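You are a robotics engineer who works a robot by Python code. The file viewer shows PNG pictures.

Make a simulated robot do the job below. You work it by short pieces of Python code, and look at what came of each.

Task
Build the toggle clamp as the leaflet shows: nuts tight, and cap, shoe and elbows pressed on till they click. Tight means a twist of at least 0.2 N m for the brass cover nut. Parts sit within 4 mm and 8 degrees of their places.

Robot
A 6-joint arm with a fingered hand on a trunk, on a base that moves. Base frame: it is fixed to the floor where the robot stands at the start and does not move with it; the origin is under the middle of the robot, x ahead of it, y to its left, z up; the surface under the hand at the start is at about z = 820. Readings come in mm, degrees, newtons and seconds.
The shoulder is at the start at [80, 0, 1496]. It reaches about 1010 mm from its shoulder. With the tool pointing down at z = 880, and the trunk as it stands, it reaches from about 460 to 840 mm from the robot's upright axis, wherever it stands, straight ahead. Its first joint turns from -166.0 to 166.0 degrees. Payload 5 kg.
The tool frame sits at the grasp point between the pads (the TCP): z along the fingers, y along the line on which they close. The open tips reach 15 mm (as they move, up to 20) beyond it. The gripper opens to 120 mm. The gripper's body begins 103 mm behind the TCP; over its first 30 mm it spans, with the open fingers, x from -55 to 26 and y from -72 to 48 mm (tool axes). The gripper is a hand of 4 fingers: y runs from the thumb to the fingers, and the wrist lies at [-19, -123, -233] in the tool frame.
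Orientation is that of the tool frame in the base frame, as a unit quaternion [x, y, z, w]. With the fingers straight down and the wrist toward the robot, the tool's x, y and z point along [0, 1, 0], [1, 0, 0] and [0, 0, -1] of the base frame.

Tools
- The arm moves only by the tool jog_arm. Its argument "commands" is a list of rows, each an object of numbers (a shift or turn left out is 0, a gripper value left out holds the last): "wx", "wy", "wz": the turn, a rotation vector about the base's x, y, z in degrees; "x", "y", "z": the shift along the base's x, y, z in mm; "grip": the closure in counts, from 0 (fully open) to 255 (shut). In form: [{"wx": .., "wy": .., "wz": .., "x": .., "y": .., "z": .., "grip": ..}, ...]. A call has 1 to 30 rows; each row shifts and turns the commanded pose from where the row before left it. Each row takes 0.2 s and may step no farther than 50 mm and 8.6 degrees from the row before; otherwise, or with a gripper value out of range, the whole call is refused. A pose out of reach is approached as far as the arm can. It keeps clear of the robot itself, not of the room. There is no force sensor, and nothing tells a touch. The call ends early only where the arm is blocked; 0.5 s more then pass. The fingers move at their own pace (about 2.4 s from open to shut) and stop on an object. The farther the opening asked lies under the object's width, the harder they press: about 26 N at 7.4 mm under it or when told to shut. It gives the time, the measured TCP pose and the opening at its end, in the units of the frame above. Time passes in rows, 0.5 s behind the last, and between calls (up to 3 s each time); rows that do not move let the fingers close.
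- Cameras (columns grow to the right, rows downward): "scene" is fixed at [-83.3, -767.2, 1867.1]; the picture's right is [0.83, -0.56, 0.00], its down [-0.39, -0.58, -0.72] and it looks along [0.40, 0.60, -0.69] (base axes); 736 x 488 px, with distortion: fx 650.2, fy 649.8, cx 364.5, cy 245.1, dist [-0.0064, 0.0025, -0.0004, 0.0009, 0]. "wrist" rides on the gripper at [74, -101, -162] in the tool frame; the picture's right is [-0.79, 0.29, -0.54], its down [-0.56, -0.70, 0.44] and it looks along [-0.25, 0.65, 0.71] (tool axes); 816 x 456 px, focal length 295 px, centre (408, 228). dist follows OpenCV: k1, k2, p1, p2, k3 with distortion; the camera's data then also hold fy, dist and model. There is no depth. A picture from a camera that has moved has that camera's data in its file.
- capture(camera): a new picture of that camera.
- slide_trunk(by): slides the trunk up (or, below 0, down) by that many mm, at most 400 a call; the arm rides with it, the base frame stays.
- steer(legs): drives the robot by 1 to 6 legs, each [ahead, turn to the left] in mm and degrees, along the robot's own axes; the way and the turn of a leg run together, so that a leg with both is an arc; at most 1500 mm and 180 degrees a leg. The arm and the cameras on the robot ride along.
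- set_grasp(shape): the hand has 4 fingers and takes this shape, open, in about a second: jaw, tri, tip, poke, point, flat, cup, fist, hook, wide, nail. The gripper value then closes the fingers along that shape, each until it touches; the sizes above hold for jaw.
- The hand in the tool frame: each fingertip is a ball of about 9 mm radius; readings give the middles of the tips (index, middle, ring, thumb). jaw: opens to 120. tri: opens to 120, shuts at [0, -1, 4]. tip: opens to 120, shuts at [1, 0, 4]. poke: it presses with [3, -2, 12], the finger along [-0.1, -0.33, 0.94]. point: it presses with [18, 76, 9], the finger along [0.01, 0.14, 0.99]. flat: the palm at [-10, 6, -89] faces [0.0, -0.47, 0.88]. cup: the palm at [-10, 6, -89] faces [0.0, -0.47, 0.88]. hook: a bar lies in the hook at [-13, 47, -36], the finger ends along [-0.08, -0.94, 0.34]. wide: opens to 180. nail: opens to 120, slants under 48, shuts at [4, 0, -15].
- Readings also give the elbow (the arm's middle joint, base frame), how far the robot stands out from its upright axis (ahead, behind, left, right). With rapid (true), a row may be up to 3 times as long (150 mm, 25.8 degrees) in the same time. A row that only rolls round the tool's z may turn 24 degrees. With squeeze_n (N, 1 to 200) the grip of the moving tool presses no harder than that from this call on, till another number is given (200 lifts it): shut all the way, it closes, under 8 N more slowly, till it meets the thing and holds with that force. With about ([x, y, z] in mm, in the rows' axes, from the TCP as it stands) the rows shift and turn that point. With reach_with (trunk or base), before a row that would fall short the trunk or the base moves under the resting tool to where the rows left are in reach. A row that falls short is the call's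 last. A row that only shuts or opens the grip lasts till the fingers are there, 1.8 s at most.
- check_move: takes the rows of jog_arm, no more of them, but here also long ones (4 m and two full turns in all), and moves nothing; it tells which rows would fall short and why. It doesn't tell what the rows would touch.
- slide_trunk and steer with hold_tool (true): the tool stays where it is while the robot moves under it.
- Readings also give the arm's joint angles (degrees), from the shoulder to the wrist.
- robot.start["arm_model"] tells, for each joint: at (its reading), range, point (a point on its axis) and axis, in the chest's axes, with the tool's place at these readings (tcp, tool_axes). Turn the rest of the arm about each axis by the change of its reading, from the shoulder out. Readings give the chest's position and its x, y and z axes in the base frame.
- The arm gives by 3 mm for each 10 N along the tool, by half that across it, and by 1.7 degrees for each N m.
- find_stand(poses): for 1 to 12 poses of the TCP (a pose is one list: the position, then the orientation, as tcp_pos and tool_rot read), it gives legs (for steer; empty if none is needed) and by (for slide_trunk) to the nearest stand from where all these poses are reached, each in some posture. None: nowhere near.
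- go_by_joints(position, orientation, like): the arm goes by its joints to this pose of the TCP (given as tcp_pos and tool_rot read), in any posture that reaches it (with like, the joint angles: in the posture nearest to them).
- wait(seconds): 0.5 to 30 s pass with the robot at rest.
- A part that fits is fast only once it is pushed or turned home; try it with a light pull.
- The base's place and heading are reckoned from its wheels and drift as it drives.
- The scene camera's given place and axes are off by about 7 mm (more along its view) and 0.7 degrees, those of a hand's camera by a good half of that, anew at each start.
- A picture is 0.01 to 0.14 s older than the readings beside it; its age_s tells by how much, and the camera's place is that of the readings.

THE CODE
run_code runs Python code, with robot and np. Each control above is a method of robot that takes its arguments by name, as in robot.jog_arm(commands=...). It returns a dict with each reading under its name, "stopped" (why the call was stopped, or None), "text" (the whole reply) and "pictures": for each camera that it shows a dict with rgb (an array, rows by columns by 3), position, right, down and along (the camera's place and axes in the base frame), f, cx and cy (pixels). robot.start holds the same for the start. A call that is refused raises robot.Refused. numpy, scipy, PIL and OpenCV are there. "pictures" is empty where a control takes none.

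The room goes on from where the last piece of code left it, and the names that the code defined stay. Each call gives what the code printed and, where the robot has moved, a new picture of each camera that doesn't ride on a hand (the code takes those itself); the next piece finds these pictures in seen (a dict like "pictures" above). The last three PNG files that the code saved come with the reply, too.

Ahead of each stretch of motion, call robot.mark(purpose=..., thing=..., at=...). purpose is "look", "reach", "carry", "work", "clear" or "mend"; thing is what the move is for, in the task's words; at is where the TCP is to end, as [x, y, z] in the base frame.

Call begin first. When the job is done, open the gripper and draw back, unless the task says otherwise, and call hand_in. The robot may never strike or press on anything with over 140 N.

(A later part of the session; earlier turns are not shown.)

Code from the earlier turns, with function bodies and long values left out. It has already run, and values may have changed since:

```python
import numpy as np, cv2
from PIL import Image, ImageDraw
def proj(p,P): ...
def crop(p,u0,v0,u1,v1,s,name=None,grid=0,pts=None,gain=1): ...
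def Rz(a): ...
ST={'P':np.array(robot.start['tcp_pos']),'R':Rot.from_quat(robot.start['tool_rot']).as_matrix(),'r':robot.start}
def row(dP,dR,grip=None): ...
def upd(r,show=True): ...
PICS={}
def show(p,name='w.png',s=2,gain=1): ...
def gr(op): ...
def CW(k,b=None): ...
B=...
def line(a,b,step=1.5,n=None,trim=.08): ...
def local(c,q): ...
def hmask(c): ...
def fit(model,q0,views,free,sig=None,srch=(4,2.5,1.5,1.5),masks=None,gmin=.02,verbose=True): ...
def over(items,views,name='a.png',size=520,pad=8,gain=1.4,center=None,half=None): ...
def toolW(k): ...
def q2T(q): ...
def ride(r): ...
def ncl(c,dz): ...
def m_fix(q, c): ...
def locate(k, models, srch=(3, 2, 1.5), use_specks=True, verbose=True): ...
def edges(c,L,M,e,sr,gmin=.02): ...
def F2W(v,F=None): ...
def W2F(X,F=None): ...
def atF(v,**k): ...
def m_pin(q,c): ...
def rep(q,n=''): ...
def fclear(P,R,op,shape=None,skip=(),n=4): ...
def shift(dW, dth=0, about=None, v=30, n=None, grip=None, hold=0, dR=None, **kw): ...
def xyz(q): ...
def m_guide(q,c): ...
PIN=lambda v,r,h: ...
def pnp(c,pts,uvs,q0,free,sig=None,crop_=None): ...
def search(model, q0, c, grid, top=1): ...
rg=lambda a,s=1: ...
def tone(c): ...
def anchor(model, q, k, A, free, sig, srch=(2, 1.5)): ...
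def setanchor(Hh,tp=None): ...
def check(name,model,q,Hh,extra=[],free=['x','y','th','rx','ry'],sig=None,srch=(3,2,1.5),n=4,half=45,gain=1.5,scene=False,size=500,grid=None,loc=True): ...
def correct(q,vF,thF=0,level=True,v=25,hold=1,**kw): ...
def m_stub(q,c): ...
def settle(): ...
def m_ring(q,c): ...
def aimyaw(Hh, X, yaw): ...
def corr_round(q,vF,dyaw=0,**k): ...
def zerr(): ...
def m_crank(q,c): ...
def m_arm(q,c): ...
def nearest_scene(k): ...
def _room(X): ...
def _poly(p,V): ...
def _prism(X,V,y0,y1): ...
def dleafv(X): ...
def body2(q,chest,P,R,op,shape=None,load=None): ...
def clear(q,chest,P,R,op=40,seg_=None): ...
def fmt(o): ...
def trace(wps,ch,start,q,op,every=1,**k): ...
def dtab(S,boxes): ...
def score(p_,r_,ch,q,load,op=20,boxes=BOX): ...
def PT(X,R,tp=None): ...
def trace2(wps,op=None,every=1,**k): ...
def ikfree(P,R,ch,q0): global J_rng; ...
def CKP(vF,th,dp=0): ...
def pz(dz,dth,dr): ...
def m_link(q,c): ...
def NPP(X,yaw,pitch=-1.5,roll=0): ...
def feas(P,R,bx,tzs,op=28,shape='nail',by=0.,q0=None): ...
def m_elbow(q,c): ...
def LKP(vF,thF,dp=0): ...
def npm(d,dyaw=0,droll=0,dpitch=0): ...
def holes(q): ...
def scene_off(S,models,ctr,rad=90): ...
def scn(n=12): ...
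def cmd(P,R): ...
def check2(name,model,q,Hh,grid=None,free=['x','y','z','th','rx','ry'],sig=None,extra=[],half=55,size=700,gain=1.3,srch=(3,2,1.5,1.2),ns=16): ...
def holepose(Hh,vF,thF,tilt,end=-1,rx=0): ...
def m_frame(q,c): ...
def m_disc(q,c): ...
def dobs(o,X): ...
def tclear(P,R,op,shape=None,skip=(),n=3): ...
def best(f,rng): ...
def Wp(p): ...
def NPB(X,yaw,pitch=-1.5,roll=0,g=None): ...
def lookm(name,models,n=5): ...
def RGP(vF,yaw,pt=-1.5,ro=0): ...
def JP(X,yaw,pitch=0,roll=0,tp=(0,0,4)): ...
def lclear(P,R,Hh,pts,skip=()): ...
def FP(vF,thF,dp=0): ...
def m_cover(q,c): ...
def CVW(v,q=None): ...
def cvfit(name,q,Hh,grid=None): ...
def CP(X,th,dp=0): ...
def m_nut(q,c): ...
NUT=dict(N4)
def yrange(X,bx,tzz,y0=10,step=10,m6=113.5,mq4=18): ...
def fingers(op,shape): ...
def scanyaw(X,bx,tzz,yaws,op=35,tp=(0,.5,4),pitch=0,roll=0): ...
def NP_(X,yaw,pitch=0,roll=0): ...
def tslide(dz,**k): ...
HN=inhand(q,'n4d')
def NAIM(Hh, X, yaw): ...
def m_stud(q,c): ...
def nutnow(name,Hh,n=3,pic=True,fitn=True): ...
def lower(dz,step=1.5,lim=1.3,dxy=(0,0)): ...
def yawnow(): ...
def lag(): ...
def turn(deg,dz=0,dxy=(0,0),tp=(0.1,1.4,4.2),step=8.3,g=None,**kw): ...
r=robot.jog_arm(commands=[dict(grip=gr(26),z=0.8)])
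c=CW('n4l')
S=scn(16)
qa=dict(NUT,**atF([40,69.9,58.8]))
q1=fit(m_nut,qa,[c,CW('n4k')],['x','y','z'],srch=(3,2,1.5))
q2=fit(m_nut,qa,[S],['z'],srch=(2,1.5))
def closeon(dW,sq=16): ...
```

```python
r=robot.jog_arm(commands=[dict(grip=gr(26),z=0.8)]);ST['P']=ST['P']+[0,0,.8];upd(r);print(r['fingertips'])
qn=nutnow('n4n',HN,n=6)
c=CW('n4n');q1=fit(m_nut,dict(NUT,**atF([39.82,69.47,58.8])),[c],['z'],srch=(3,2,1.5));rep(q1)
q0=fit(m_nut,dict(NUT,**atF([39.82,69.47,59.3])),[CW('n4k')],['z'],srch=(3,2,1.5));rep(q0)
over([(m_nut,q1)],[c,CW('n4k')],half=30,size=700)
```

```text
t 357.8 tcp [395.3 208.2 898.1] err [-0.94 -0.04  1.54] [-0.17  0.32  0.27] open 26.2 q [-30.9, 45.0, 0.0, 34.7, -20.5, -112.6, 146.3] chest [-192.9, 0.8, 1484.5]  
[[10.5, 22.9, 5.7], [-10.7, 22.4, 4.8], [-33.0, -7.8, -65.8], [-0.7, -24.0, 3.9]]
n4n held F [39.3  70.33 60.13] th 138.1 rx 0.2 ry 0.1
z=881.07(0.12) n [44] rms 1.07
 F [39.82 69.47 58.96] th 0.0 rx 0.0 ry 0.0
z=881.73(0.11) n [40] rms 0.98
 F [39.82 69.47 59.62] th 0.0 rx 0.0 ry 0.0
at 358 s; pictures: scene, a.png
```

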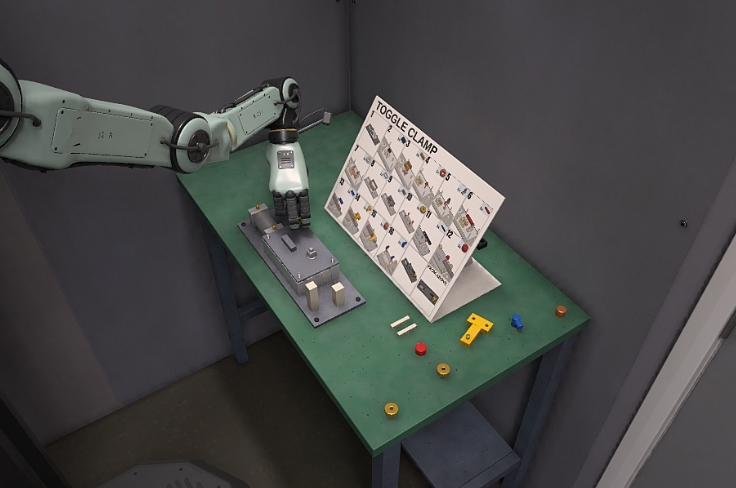

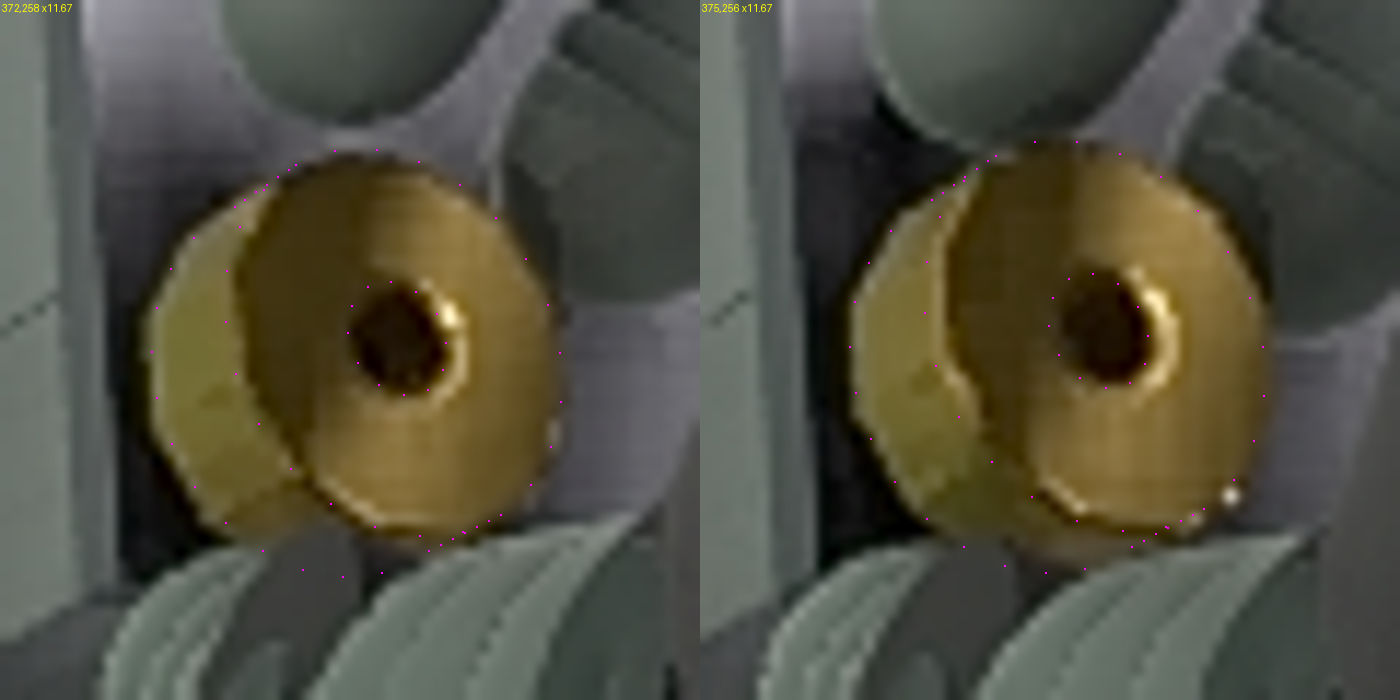

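```python
def openup(op=26,dz=0):
    r=robot.jog_arm(commands=[dict(grip=gr(op))]);upd(r,False)
def stroke(y1,chunk=92,lim=.62,pitch=1.0,dxy=(0,0)):
    tot=(y1-yawnow()+360)%360-360;n=int(np.ceil(abs(tot)/chunk))
    for k in range(n):
        turn(tot/n,dz=pitch*tot/n/360,dxy=dxy if k==0 else (0,0))
        if lag()[2]>lim:print('twist rose');return True
    return False
turn(274,dz=-0.8,step=8.5);settle()
qn=nutnow('n4o',HN,n=6);c=CW('n4o')
q1=fit(m_nut,dict(NUT,**atF([40,69.9,58.8])),[c],['z'],srch=(3,2,1.5));rep(q1)
S=scn(16);q2=fit(m_nut,dict(NUT,**atF([40,69.9,58.8])),[S],['z'],srch=(2,1.5));rep(q2)
over([(m_nut,q1)],[c,S],half=30,size=600)
```

```text
yaw 156 z 74.2 err [ 0.9 -0.6  0.5] lag [0.27 0.15 0.53] [10.5, 22.9, 5.7] [-10.7, 22.4, 4.8] [-0.7, -24.0, 3.9] op 26.2 [-102.8, -142.6]
t 366.5 tcp [398.  205.8 896.4] err [ 0.97 -0.55  0.64] [0.27 0.15 0.21] open 26.2 q [-15.0, 52.3, 0.0, 19.9, 23.7, -102.7, -142.4] chest [-192.7, 0.9, 1484.5]  
n4o held F [40.41 70.56 60.13] th 52.0 rx 0.4 ry -0.2
z=880.93(0.10) n [43] rms 0.96
 F [40.   69.9  58.82] th 0.0 rx 0.0 ry 0.0
z=881.06(0.23) n [60] rms 0.81
 F [40.   69.9  58.95] th 0.0 rx 0.0 ry 0.0
at 367 s; pictures: scene, a.png
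```

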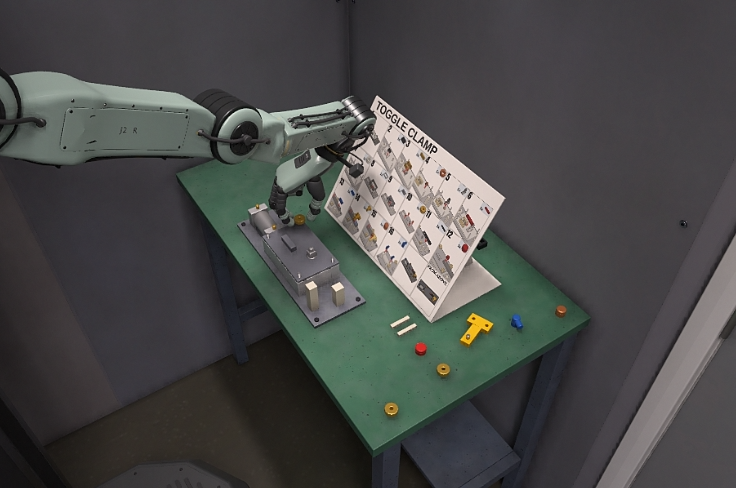

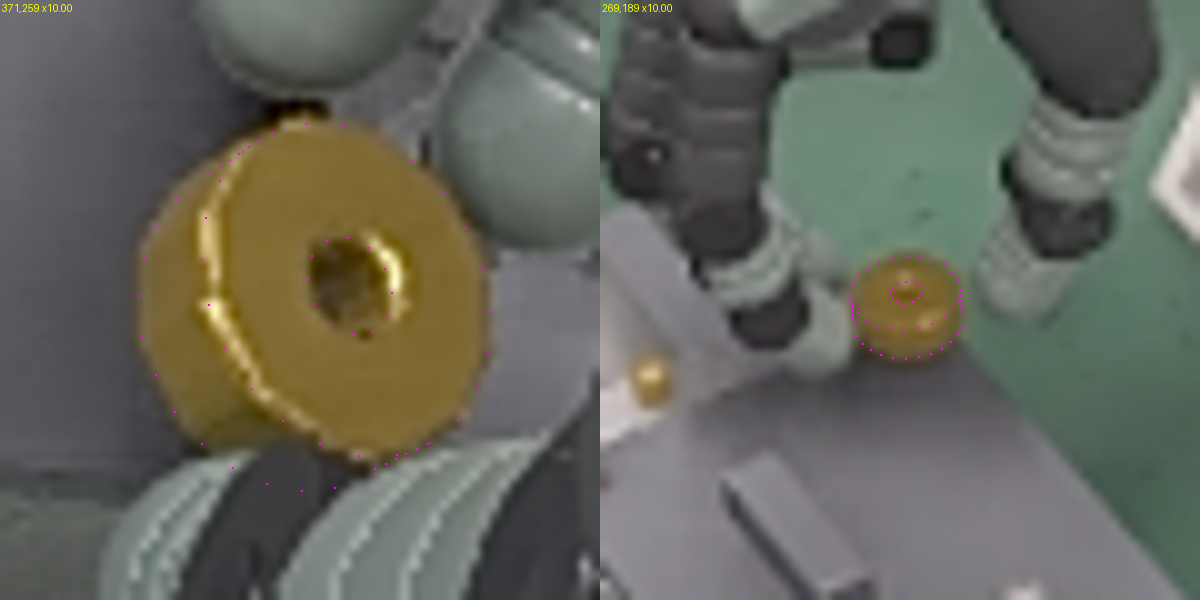

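```python
closeon([-.3,-.6,-1.6],sq=18)
t=stroke(-118)
qn=nutnow('n4p',HN)
```

```text
closed op 16.6 [[11.2, 17.6, 3.8], [-11.7, 15.7, 3.6], [-33.2, -7.6, -73.0], [0.2, -15.3, 3.6]] err [ 0.4 -0.8  1. ] lag [ 0.23 -0.01  0.21]
yaw 65 z 71.5 err [-0.6  0.6 -0.3] lag [ 0.38  0.08 -0.08] [11.2, 17.6, 3.8] [-11.7, 15.7, 3.6] [0.2, -15.3, 3.6] op 16.4 [-78.2, -55.6]
yaw -27 z 72.2 err [-0.7  0.7  0.6] lag [-0.24 -0.16  0.08] [11.1, 16.7, 3.9] [-11.9, 15.7, 3.7] [-0.2, -17.4, 3.2] op 15.5 [-81.4, 58.4]
yaw -118 z 73.0 err [0.3 1.5 1.7] lag [-0.5  -0.07 -0.07] [12.3, 15.5, 4.0] [-11.5, 15.8, 3.7] [-0.8, -14.6, 3.2] op 15.4 [-112.1, 147.1]
n4p held F [39.96 71.2  57.82] th 138.1 rx 0.3 ry 0.5
at 376 s; pictures: scene, a.png
```

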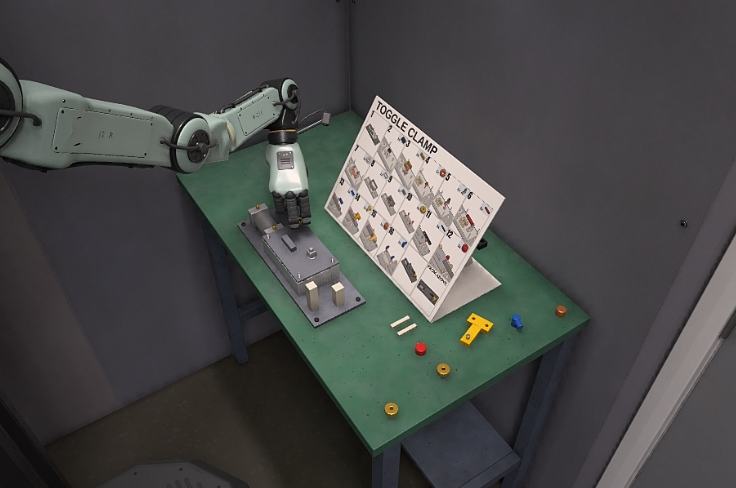

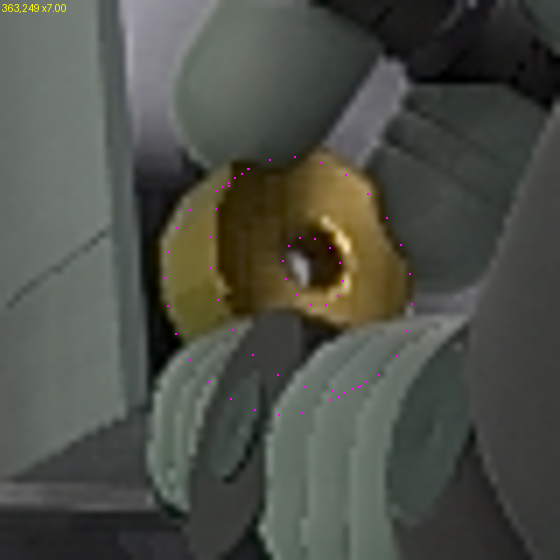

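```python
def m_nut12(q,c):
    R=q['Rv'];a=np.radians(np.arange(13)*30.);V=np.c_[R*np.cos(a),R*np.sin(a)];o=[]
    for i in range(12):
        m=(V[i]+V[i+1])/2;vis=(c[:2]-m)@m>0
        o.append(line((*V[i],q['H']),(*V[i+1],q['H']),n=5,trim=.1))
        if vis:o.append(line((*V[i],q['hb']),(*V[i+1],q['hb']),n=5,trim=.1))
    return np.concatenate(o)
def nutang(name,q):
    c=CW(name);res=[]
    for t in(0,10,20):
        qq=fit(m_nut12,dict(q,Rv=12.25,th=t),[c],['x','y','th'],sig=dict(x=.6,y=.6,th=30),srch=(1.5,1.2,1.0),verbose=False);res.append(round(qq['th']%30,1))
    return res,qq
def measure(name,vF,z0,scene=True,pic=True):
    qn=nutnow(name,HN,n=6,pic=False);c=CW(name);qa=dict(NUT,**atF([vF[0],vF[1],z0]))
    q1=fit(m_nut,qa,[c],['z'],srch=(3,2,1.5),verbose=False);a,qq=nutang(name,q1);s='nut z %.2f ang %s'%(W2F(xyz(q1))[2],a);vs=[c]
    if scene:
        S=scn(12);q2=fit(m_nut,qa,[S],['z'],srch=(2,1.5),verbose=False);s+=' scene z %.2f'%W2F(xyz(q2))[2];vs.append(S)
    print(s)
    if pic:over([(m_nut12,qq)],vs,half=28,size=560)
    return xyz(q1)-xyz(qn),q1
for k,z in(('n4k',59.6),('n4l',59.5),('n4n',58.9),('n4o',58.85)):print(k,nutang(k,dict(NUT,**atF([40,69.9,z])))[0])
openup();turn(274,dz=0,step=8.5);settle()
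d,q1=measure('n4q',(40,69.9),58.1);print(d)
```

```text
n4k [4.2, 13.2, 15.9]
n4l [3.2, 12.4, 14.2]
n4n [29.3, 13.6, 16.7]
n4o [27.8, 16.2, 17.5]
yaw 156 z 73.6 err [0.4 0.4 2.3] lag [0.27 0.15 0.11] [12.4, 22.1, 3.7] [-11.4, 22.7, 4.2] [0.1, -22.8, 3.7] op 28.1 [-102.3, -142.6]
t 385.6 tcp [397.  206.1 895.9] err [0.27 0.34 2.5 ] [0.17 0.09 0.02] open 28.1 q [-14.9, 52.4, 0.0, 19.3, 23.6, -102.3, -142.5] chest [-192.6, 1.4, 1485.8]  
n4q held F [40.03 69.63 58.44] th 51.9 rx 0.3 ry -0.1
nut z 58.19 ang [4.7, 14.7, 15.4] scene z 58.24
[-0.03  0.27 -0.25]
at 386 s; pictures: scene, a.png
```

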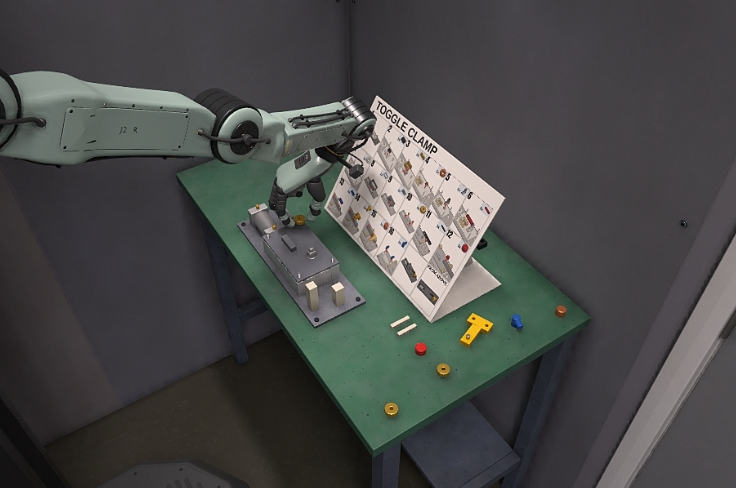

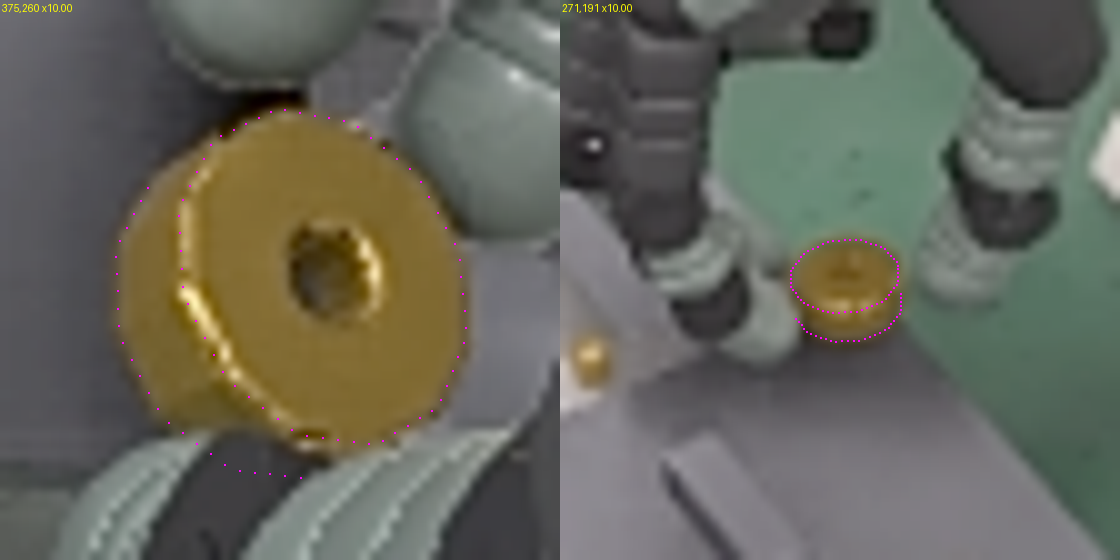

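```python
closeon(d+[0,0,.1],sq=18)
t=stroke(-118)
qn=nutnow('n4r',HN)
```

```text
closed op 17.3 [[10.9, 14.8, 3.3], [-10.3, 17.5, 4.4], [-32.8, -7.3, -73.9], [-0.7, -17.7, 3.5]] err [0.4 0.1 2.2] lag [0.17 0.09 0.02]
yaw 65 z 73.6 err [ 0.4 -0.   2.7] lag [ 0.24 -0.01 -0.15] [10.6, 15.4, 3.6] [-12.7, 16.3, 4.3] [-0.4, -16.9, 2.9] op 17.1 [-78.0, -55.5]
yaw -27 z 72.6 err [0.2 0.7 2. ] lag [-0.28 -0.32 -0.15] [11.8, 16.4, 3.9] [-12.7, 16.3, 4.3] [-0.4, -16.9, 2.9] op 16.6 [-81.5, 58.8]
yaw -118 z 71.5 err [-0.  -0.2  1.1] lag [-0.2   0.21  0.18] [12.2, 16.3, 5.0] [-11.8, 14.8, 3.4] [-0.4, -16.9, 2.9] op 16.5 [-112.0, 146.6]
n4r held F [39.29 70.29 57.4 ] th 138.0 rx 0.3 ry 0.1
at 396 s; pictures: scene, a.png
```

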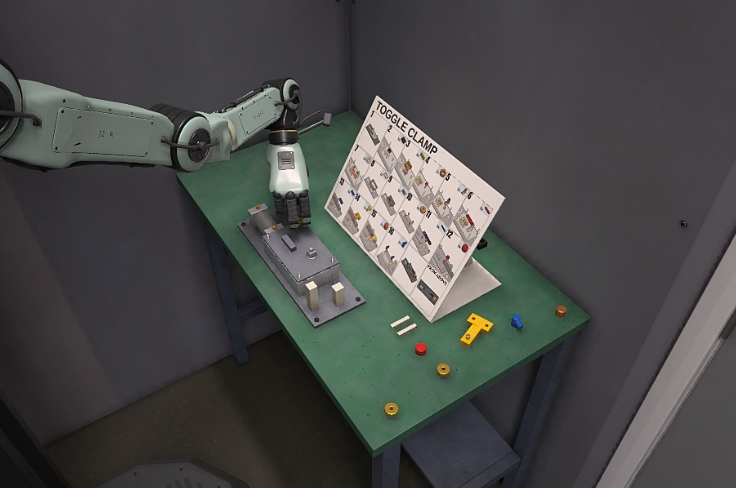

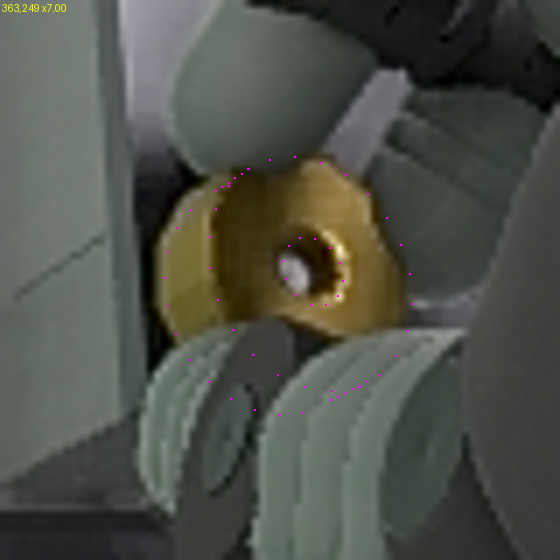

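```python
def nutphase(name,q,vis=False):
    # phase of the 12-gon from the radial edge residuals of the top rim and the lower rim
    c=CW(name);L=tone(c);M=hmask(c);out=[]
    cl=local(c,dict(q,th=0));az=np.degrees(np.arctan2(cl[1],cl[0]))
    A=[];b=[];W=[]
    for j,(z,a0,a1) in enumerate(((q['H']-.3,az+95,az+265),(q['hb']+.3,az-80,az+80),(q['H']-.3,az-80,az+80))):
        an=np.radians(np.arange(a0,a1,2.));rr=np.arange(10.3,13.9,.05)
        X=xyz(q)+np.stack([np.cos(an)[:,None]*rr,np.sin(an)[:,None]*rr,np.full((len(an),len(rr)),z)],-1);uv=proj(c,X).astype(np.float32)
        pr=cv2.remap(L,uv[...,0],uv[...,1],cv2.INTER_CUBIC);m=cv2.remap(M,uv[...,0],uv[...,1],cv2.INTER_NEAREST).max(1)==0
        if j==2:continue
        y=pr[...,0]+pr[...,1]-2*pr[...,2];yi=y[:,:8].mean(1);yo=y[:,-8:].mean(1);m&=(yi-yo)>.15
        e=rr[0]+.05*np.clip((y-yo[:,None])/(yi-yo+1e-9)[:,None],-.2,1.2).sum(1)
        for a,r_,ok in zip(an,e,m):
            if ok:
                v=np.zeros(12);v[:2]=np.cos(12*a),np.sin(12*a);v[2+5*j:7+5*j]=1,np.cos(a),np.sin(a),np.cos(2*a),np.sin(2*a);A.append(v);b.append(r_)
    A=np.array(A);b=np.array(b);w=np.ones(len(b))
    for it in range(4):
        x=np.linalg.solve((A*w[:,None]).T@A+1e-4*np.eye(12),(A*w[:,None]).T@b);r_=b-A@x;w=1/(1+(r_/.2)**2)
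    return round(np.degrees(np.arctan2(x[1],x[0]))/12%30,1),round(np.hypot(x[0],x[1]),2),len(b)
def measure(name,vF,z0,scene=True,pic=True):
    qn=nutnow(name,HN,n=6,pic=False);c=CW(name);qa=dict(NUT,**atF([vF[0],vF[1],z0]))
    q1=fit(m_nut,qa,[c],['z'],srch=(3,2,1.5),verbose=False);qq=fit(m_nut,q1,[c],['x','y'],srch=(1.5,1.2),verbose=False);a=nutphase(name,qq);s='nut z %.2f phase %s'%(W2F(xyz(q1))[2],a);vs=[c]
    if scene:
        S=scn(12);q2=fit(m_nut,qa,[S],['z'],srch=(2,1.5),verbose=False);s+=' scene z %.2f'%W2F(xyz(q2))[2];vs.append(S)
    print(s)
    if pic:over([(m_nut12,dict(qq,Rv=12.25,th=a[0]))],vs,half=28,size=560)
    return xyz(q1)-xyz(qn),q1
for k,z in(('n4k',59.6),('n4l',59.5),('n4m',58.9),('n4n',58.9),('n4o',58.85),('n4p',58.2),('n4q',58.2),('n4r',57.5)):print(k,nutphase(k,fit(m_nut,dict(NUT,**atF([40,69.9,z])),[CW(k)],['x','y'],srch=(2,1.5),verbose=False)))
openup();turn(274,dz=0,step=8.5);settle()
d,q1=measure('n4s',(40,69.9),57.5);print(d)
```

```text
n4k (np.float64(13.1), np.float64(0.15), 97)
n4l (np.float64(13.1), np.float64(0.09), 95)
n4m (np.float64(16.5), np.float64(0.14), 66)
n4n (np.float64(14.3), np.float64(0.14), 105)
n4o (np.float64(14.2), np.float64(0.1), 104)
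n4p (np.float64(14.7), np.float64(0.17), 68)
n4q (np.float64(11.5), np.float64(0.11), 95)
n4r (np.float64(12.3), np.float64(0.18), 70)
yaw 156 z 73.4 err [ 0.1 -0.4  3. ] lag [ 0.26  0.15 -0.3 ] [11.2, 21.9, 5.5] [-10.9, 22.4, 3.7] [-0.2, -23.9, 3.0] op 27.3 [-101.9, -142.5]
t 405.7 tcp [396.8 205.7 895.5] err [ 0.1  -0.32  3.01] [ 0.32  0.06 -0.4 ] open 27.3 q [-14.9, 52.6, 0.0, 18.7, 23.8, -101.9, -142.4] chest [-192.8, 1.3, 1485.8]  
n4s held F [40.29 70.04 57.95] th 51.5 rx 0.4 ry -0.1
nut z 57.26 phase (np.float64(10.8), np.float64(0.09), 101) scene z 57.74
[-0.29 -0.13 -0.69]
at 406 s; pictures: scene, a.png
```

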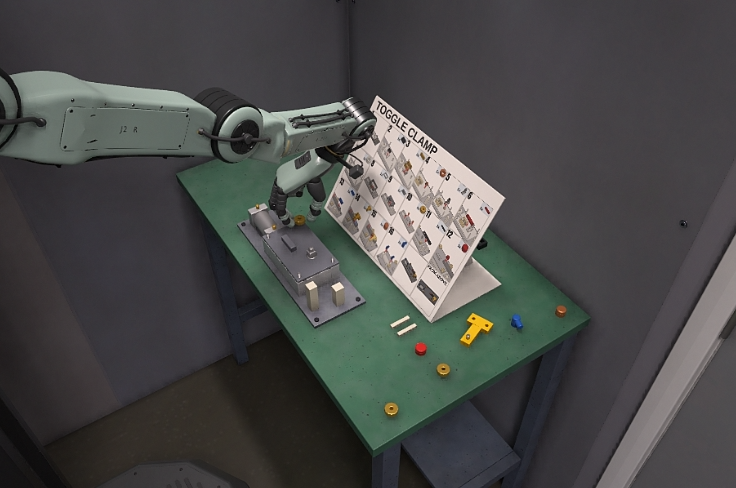

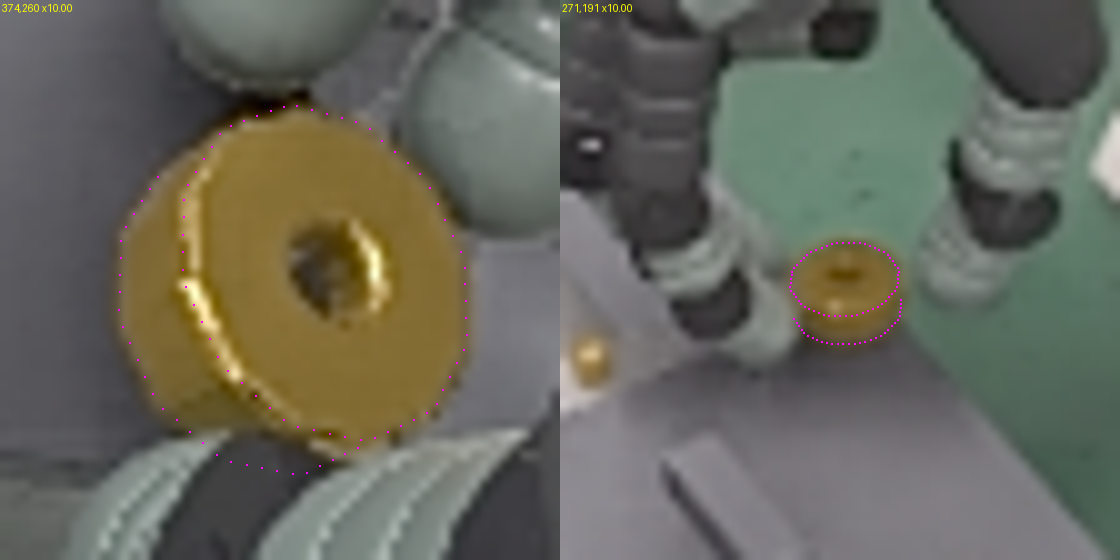

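```python
def phasenow(name,vF,z,pic=False):
    qn=nutnow(name,HN,n=5,pic=False);c=CW(name)
    qq=fit(m_nut,dict(NUT,**atF([vF[0],vF[1],z])),[c],['x','y'],sig=dict(x=.7,y=.7),srch=(2,1.5),verbose=False);a=nutphase(name,qq)
    if pic:over([(m_nut12,dict(qq,Rv=12.25,th=a[0]))],[c],half=28,size=560)
    return a,qq
def tstroke(tag,vF,z,y1,chunk=75,ph=None):
    ph=phasenow(tag+'0',vF,z)[0] if ph is None else ph;print('phase',ph);k=0;names=[tag+'0']
    while True:
        rem=(yawnow()-y1+20)%360-20
        if rem<10:return False,names
        d=min(chunk,rem);turn(-d,dz=-d/360);z-=d/360;k+=1
        a,qq=phasenow(tag+str(k),vF,z);names.append(tag+str(k));slip=(a[0]-(ph[0]-d)+15)%30-15;print('  phase',a,'slip %.1f'%slip);ph=a
        if abs(slip)>5 or lag()[2]>.7:return True,names
def strip(names,name='a.png',size=380):
    ims=[crop(PICS[k],372,255,440,323,size/68,gain=1.4) for k in names];M=Image.new('RGB',(size*min(4,len(ims)),size*((len(ims)+3)//4)))
    for i,im in enumerate(ims):M.paste(im,(i%4*size,i//4*size))
    M.save(name)
closeon(d+[0,0,.3],sq=22)
t,nm=tstroke('n4t',(40,69.9),57.4,-118);print(t);strip(nm)
```

```text
closed op 15.5 [[10.7, 15.0, 5.1], [-11.8, 15.5, 4.4], [-32.9, -5.8, -77.3], [0.2, -17.3, 2.7]] err [ 0.5 -0.8  3.1] lag [ 0.36  0.21 -0.4 ]
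n4t0 held F [40.14 69.45 57.73] th 51.5 rx 0.4 ry -0.1
phase (np.float64(12.4), np.float64(0.09), 69)
yaw 81 z 71.9 err [-1.3 -0.7  2.1] lag [ 0.44 -0.06  0.11] [11.1, 13.4, 3.8] [-13.0, 15.1, 4.1] [0.2, -17.3, 2.7] op 14.9 [-85.9, -71.5]
n4t1 held F [39.71 69.66 58.  ] th -23.2 rx 0.3 ry -0.0
  phase (np.float64(2.3), np.float64(0.12), 50) slip 4.9
yaw 6 z 73.0 err [ 0.6 -0.4  3.4] lag [-0.07 -0.18 -0.06] [11.0, 15.0, 5.4] [-13.0, 15.1, 4.1] [0.2, -17.3, 2.7] op 14.9 [-66.6, 19.8]
n4t2 held F [39.31 70.06 57.29] th -98.3 rx 0.6 ry -0.3
  phase (np.float64(14.8), np.float64(0.11), 57) slip -2.5
yaw -69 z 73.1 err [ 0.  -0.7  3.7] lag [-0.36  0.06 -0.19] [12.1, 15.4, 4.4] [-13.0, 15.1, 4.1] [0.2, -17.3, 2.7] op 14.9 [-103.5, 98.5]
n4t3 held F [39.46 70.71 57.62] th -172.9 rx 0.5 ry 0.1
  phase (np.float64(29.6), np.float64(0.16), 61) slip -0.2
yaw -118 z 72.9 err [1.1 0.1 3.7] lag [-0.31  0.24 -0.07] [12.1, 15.4, 4.4] [-13.0, 15.1, 4.1] [0.2, -17.3, 2.7] op 14.8 [-112.2, 146.9]
n4t4 held F [40.08 70.45 57.67] th 137.8 rx 0.2 ry 0.2
  phase (np.float64(14.1), np.float64(0.17), 65) slip 3.5
False
at 417 s; pictures: scene, a.png
```

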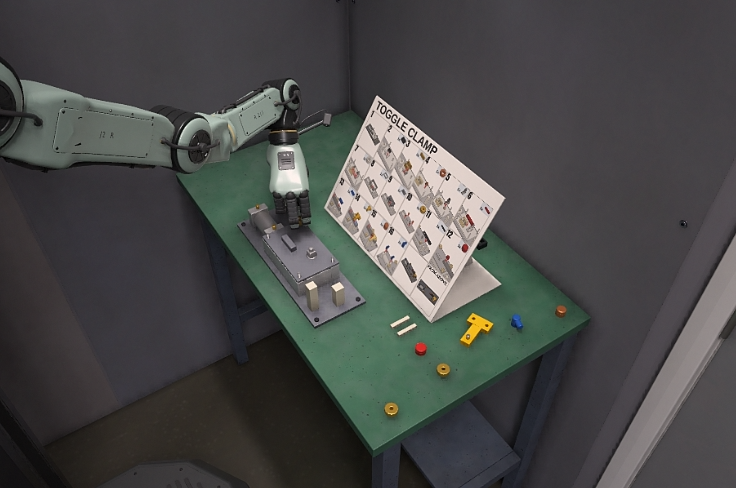

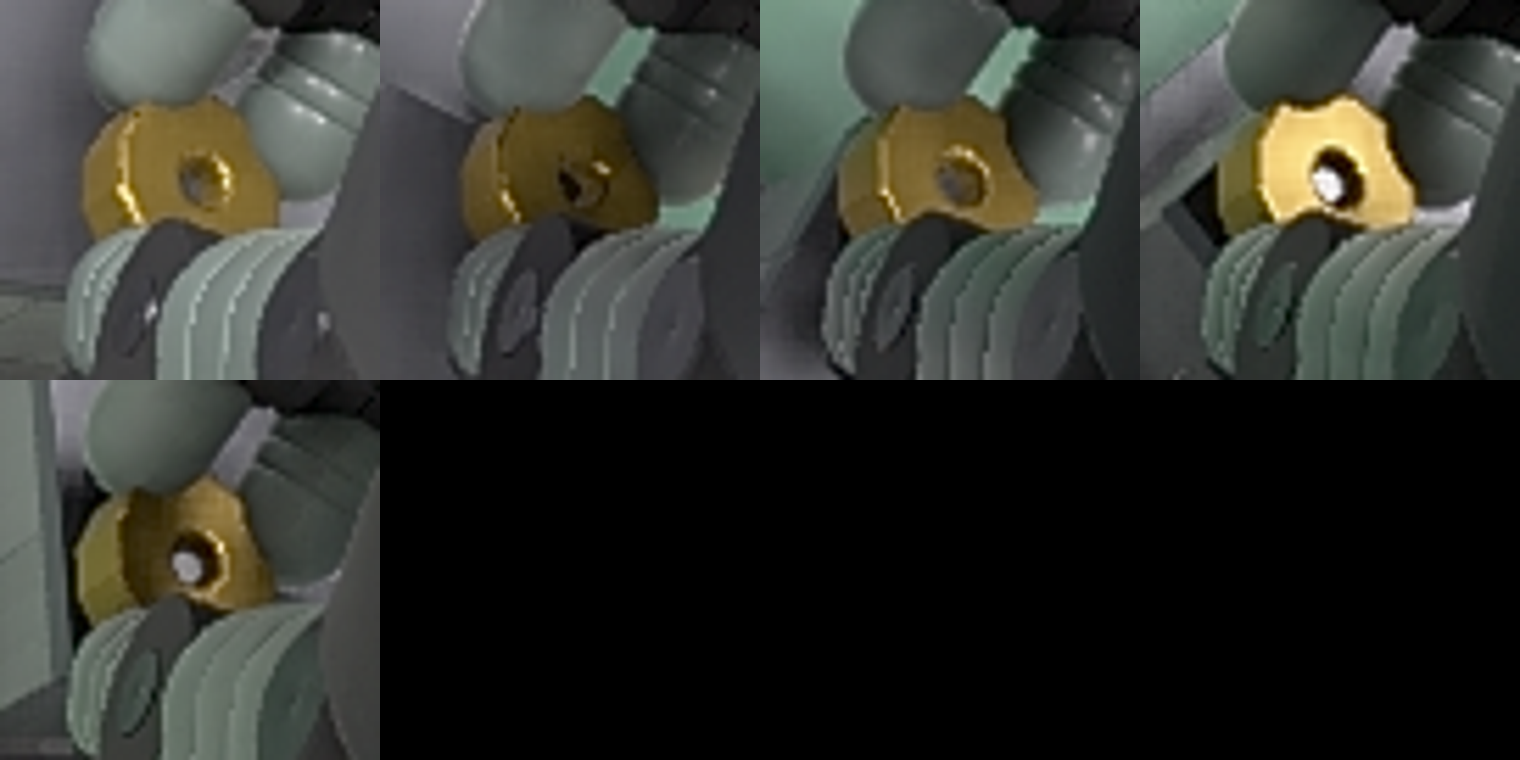

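```python
openup();turn(274,dz=0,step=8.5);settle()
d,q1=measure('n4u',(40,69.9),56.7);print(d)
```

```text
yaw 156 z 74.0 err [-0.   0.1  4.8] lag [ 0.33  0.05 -0.14] [12.0, 22.4, 3.8] [-11.6, 22.4, 4.2] [-0.4, -23.0, 3.3] op 28.0 [-102.9, -142.1]
t 426.9 tcp [396.4 205.8 896.2] err [-0.02 -0.09  4.87] [ 0.33  0.06 -0.3 ] open 28.0 q [-14.9, 51.6, 0.0, 21.0, 23.9, -102.9, -141.9] chest [-192.6, 1.1, 1486.4]  
n4u held F [39.95 70.23 58.55] th 51.6 rx 0.4 ry -0.3
nut z 56.69 phase (np.float64(10.3), np.float64(0.12), 97) scene z 56.81
[ 0.04 -0.33 -1.86]
at 427 s; pictures: scene, a.png
```

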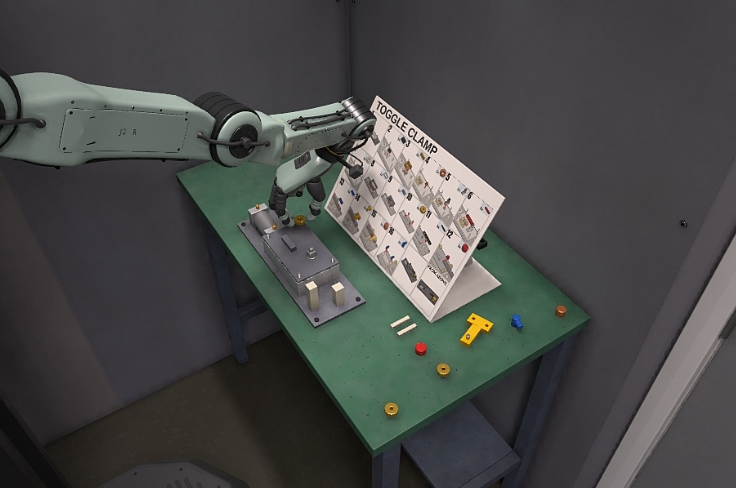

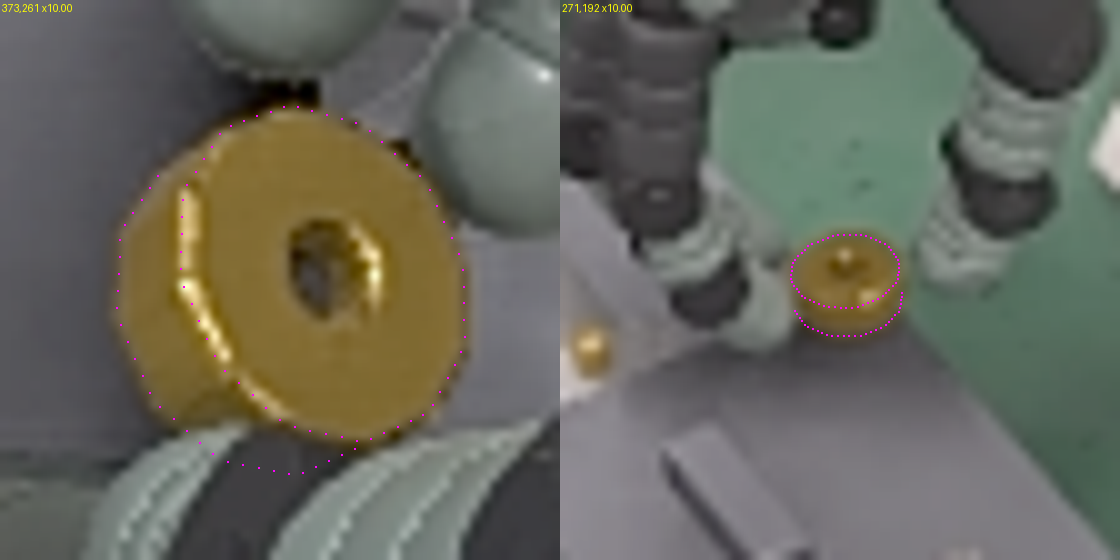

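```python
closeon(d+[0,0,.6],sq=22)
t,nm=tstroke('n4v',(40,69.9),56.7,-118,chunk=75);print(t);strip(nm)
```

```text
closed op 14.8 [[11.8, 14.8, 5.4], [-10.5, 16.1, 4.1], [-32.7, -8.5, -70.9], [0.4, -18.2, 2.5]] err [0.9 0.6 4.4] lag [ 0.23 -0.01 -0.14]
n4v0 held F [40.57 70.11 57.25] th 51.6 rx 0.3 ry -0.3
phase (np.float64(12.3), np.float64(0.11), 72)
yaw 81 z 72.1 err [-1.3  0.6  4.3] lag [ 0.08 -0.25 -0.46] [10.5, 15.1, 4.8] [-10.7, 16.6, 4.9] [-1.1, -16.8, 3.5] op 14.0 [-85.6, -71.0]
n4v1 held F [39.55 69.66 57.98] th -23.4 rx 0.4 ry -0.3
  phase (np.float64(3.7), np.float64(0.09), 60) slip 6.4
True
at 431 s; pictures: scene, a.png
```

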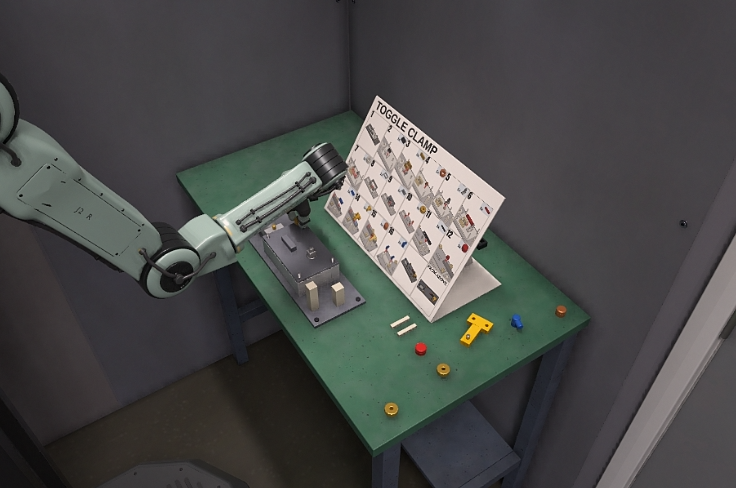

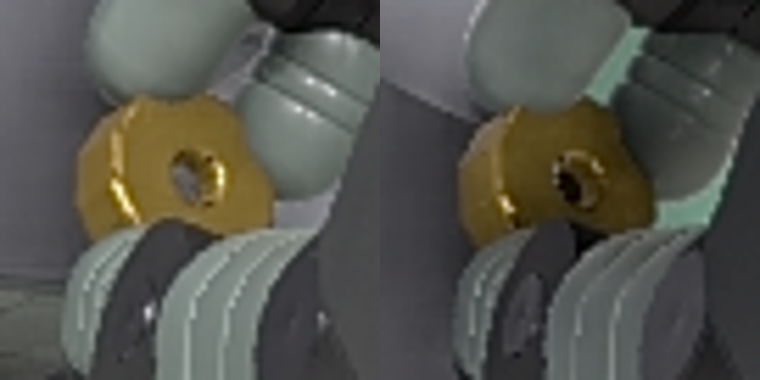

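```python
t,nm=tstroke('n4w',(40,69.9),56.5,-118,chunk=75);print(t);strip(nm)
```

```text
n4w0 held F [39.55 69.66 57.98] th -23.4 rx 0.4 ry -0.3
phase (np.float64(4.0), np.float64(0.1), 61)
yaw 6 z 73.5 err [ 1.5 -0.2  5.9] lag [-0.06 -0.34 -0.06] [12.3, 17.0, 4.8] [-10.8, 15.1, 4.0] [-0.1, -16.1, 2.7] op 14.1 [-66.5, 19.5]
n4w1 held F [39.03 69.26 57.01] th -98.1 rx 0.8 ry 0.1
  phase (np.float64(12.9), np.float64(0.13), 57) slip -6.1
True
at 434 s; pictures: scene, a.png
```

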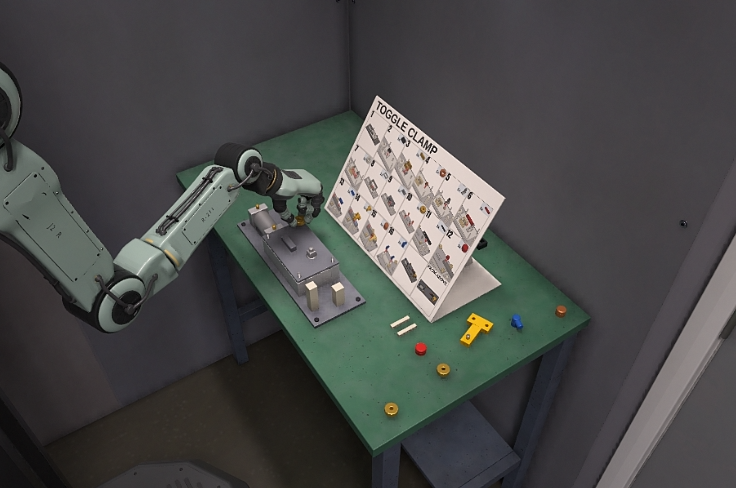

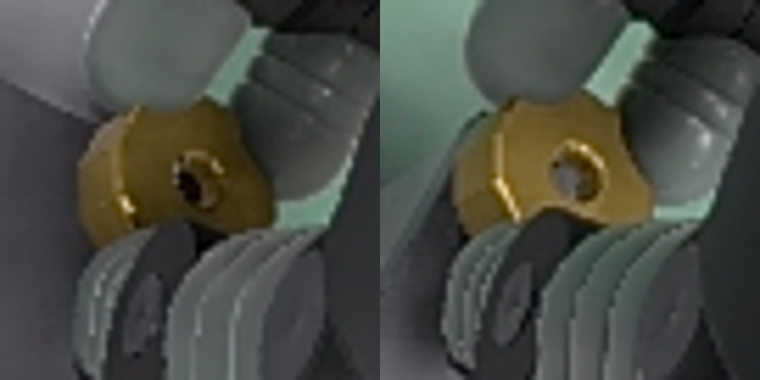

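```python
def tstroke(tag,vF,z,y1,chunk=75,ph=None,thr=8):
    ph=phasenow(tag+'0',vF,z)[0] if ph is None else ph;print('phase',ph);k=0;names=[tag+'0']
    while True:
        rem=(yawnow()-y1+20)%360-20
        if rem<10:return False,names
        d=min(chunk,rem);turn(-d,dz=-d/360);z-=d/360;k+=1
        a,qq=phasenow(tag+str(k),vF,z);names.append(tag+str(k));slip=(a[0]-(ph[0]-d)+15)%30-15;print('  phase',a,'slip %.1f'%slip);ph=a
        if abs(slip)>thr or lag()[2]>.6:return True,names
t,nm=tstroke('n4x',(40,69.9),56.3,-118,chunk=75);print(t);strip(nm)
```

```text
n4x0 held F [39.03 69.26 57.01] th -98.1 rx 0.8 ry 0.1
phase (np.float64(12.3), np.float64(0.12), 57)
yaw -69 z 72.4 err [1.4 1.4 5. ] lag [-0.55 -0.2   0.15] [11.9, 14.0, 3.9] [-11.2, 16.0, 5.5] [-2.2, -15.8, 2.9] op 14.4 [-103.1, 98.6]
n4x1 held F [40.05 71.02 57.15] th -172.8 rx 0.5 ry 0.2
  phase (np.float64(13.1), np.float64(0.17), 61) slip -14.2
True
at 436 s; pictures: scene, a.png
```

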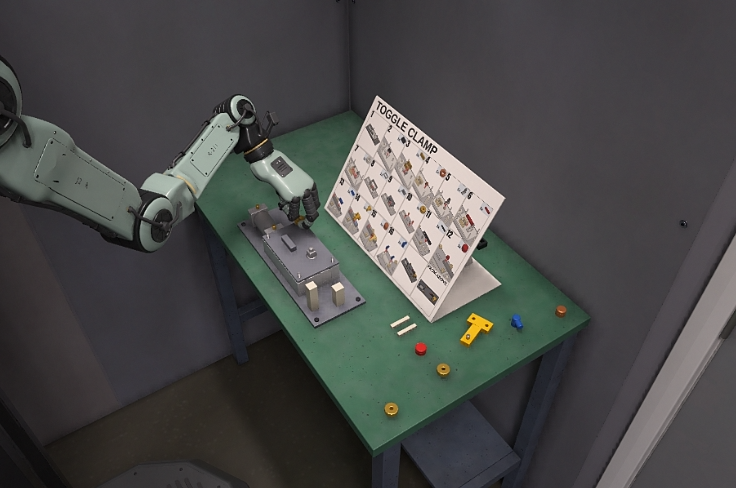

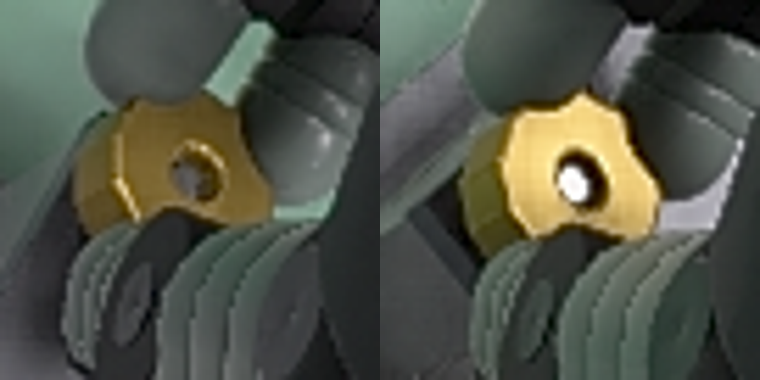

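```python
def camyaw(name,n=6):
    nutnow(name,HN,n=n,pic=False);P,R=toolW(name);return np.degrees(np.arctan2(R[1,1],R[0,1]))
y0=camyaw('n4y0');c0=yawnow()
turn(-15,squeeze_n=200);y1=camyaw('n4y1');c1=yawnow()
print('vision-cmd',y0-c0,y1-c1, phasenow('n4y2',(40,69.9),56.3)[0])
strip(['n4y0','n4y1'],size=560)
```

```text
n4y0 held F [40.08 70.95 57.29] th -172.8 rx 0.5 ry 0.2
yaw -84 z 72.5 err [1.2 1.1 5.1] lag [-0.54 -0.29  0.25] [13.5, 13.4, 3.7] [-11.2, 16.0, 5.5] [-2.2, -15.8, 2.9] op 13.4 [-108.6, 112.7]
n4y1 held F [39.7  70.68 57.36] th 172.1 rx 0.3 ry 0.3
n4y2 held F [39.7  70.66 57.34] th 172.1 rx 0.3 ry 0.4
vision-cmd 0.35700093004118116 0.27571118485137447 (np.float64(2.0), np.float64(0.12), 59)
at 437 s; pictures: scene, a.png
```

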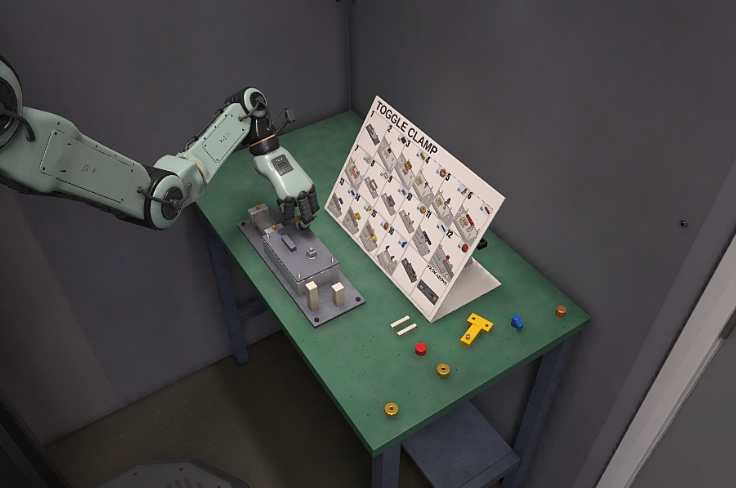

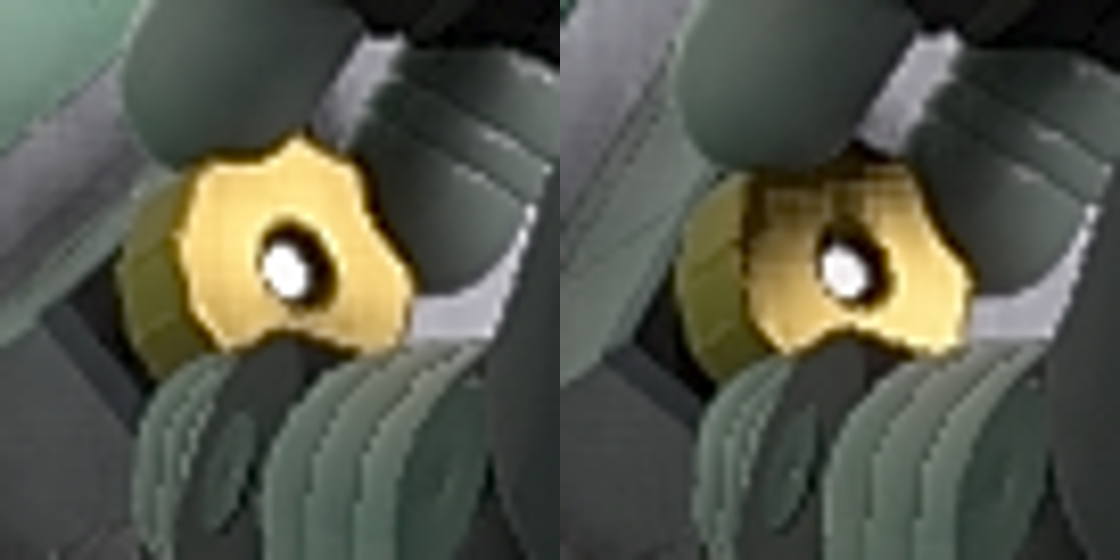

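```python
for k in (3,4):
    turn(-16);a=phasenow('n4y%d'%k,(40,69.9),56.3)[0];P,R=toolW('n4y%d'%k);print('phase',a,'vision-cmd %.2f'%(np.degrees(np.arctan2(R[1,1],R[0,1]))-yawnow()))
strip(['n4y2','n4y3','n4y4'],size=500)
for k,cy in(('n4t3',-69),('n4t4',-118),('n4r',-118),('n4p',-118)):
    P,R=toolW(k);print(k,np.degrees(np.arctan2(R[1,1],R[0,1])),np.degrees(np.arctan2(PICS[k]['Rm'][1,1],PICS[k]['Rm'][0,1])))
print(yawnow())
```

```text
yaw -100 z 72.0 err [1.8 0.9 4.6] lag [-0.57 -0.17  0.19] [13.5, 13.4, 3.7] [-11.2, 16.0, 5.5] [-4.4, -17.0, 2.0] op 13.4 [-112.1, 128.5]
n4y3 held F [40.19 70.45 57.15] th 156.7 rx 0.5 ry 0.1
phase (np.float64(17.3), np.float64(0.16), 44) vision-cmd 0.85
yaw -116 z 73.0 err [-2.8  2.3  5.6] lag [-0.46  0.06  0.4 ] [13.3, 16.6, 3.5] [-12.0, 8.6, 2.2] [-1.2, -16.6, 3.9] op 13.0 [-112.4, 144.8]
n4y4 held F [36.14 71.53 56.81] th 140.3 rx 0.4 ry 0.3
phase (np.float64(8.4), np.float64(0.13), 76) vision-cmd 0.43
n4t3 -68.70462106571719 -69.13146723157239
n4t4 -118.00546469245634 -118.01606570395433
n4r -117.85389024825062 -117.76564773858827
n4p -117.72973284265358 -118.02140155628967
-116.00000000000001
at 439 s; pictures: scene, a.png
```

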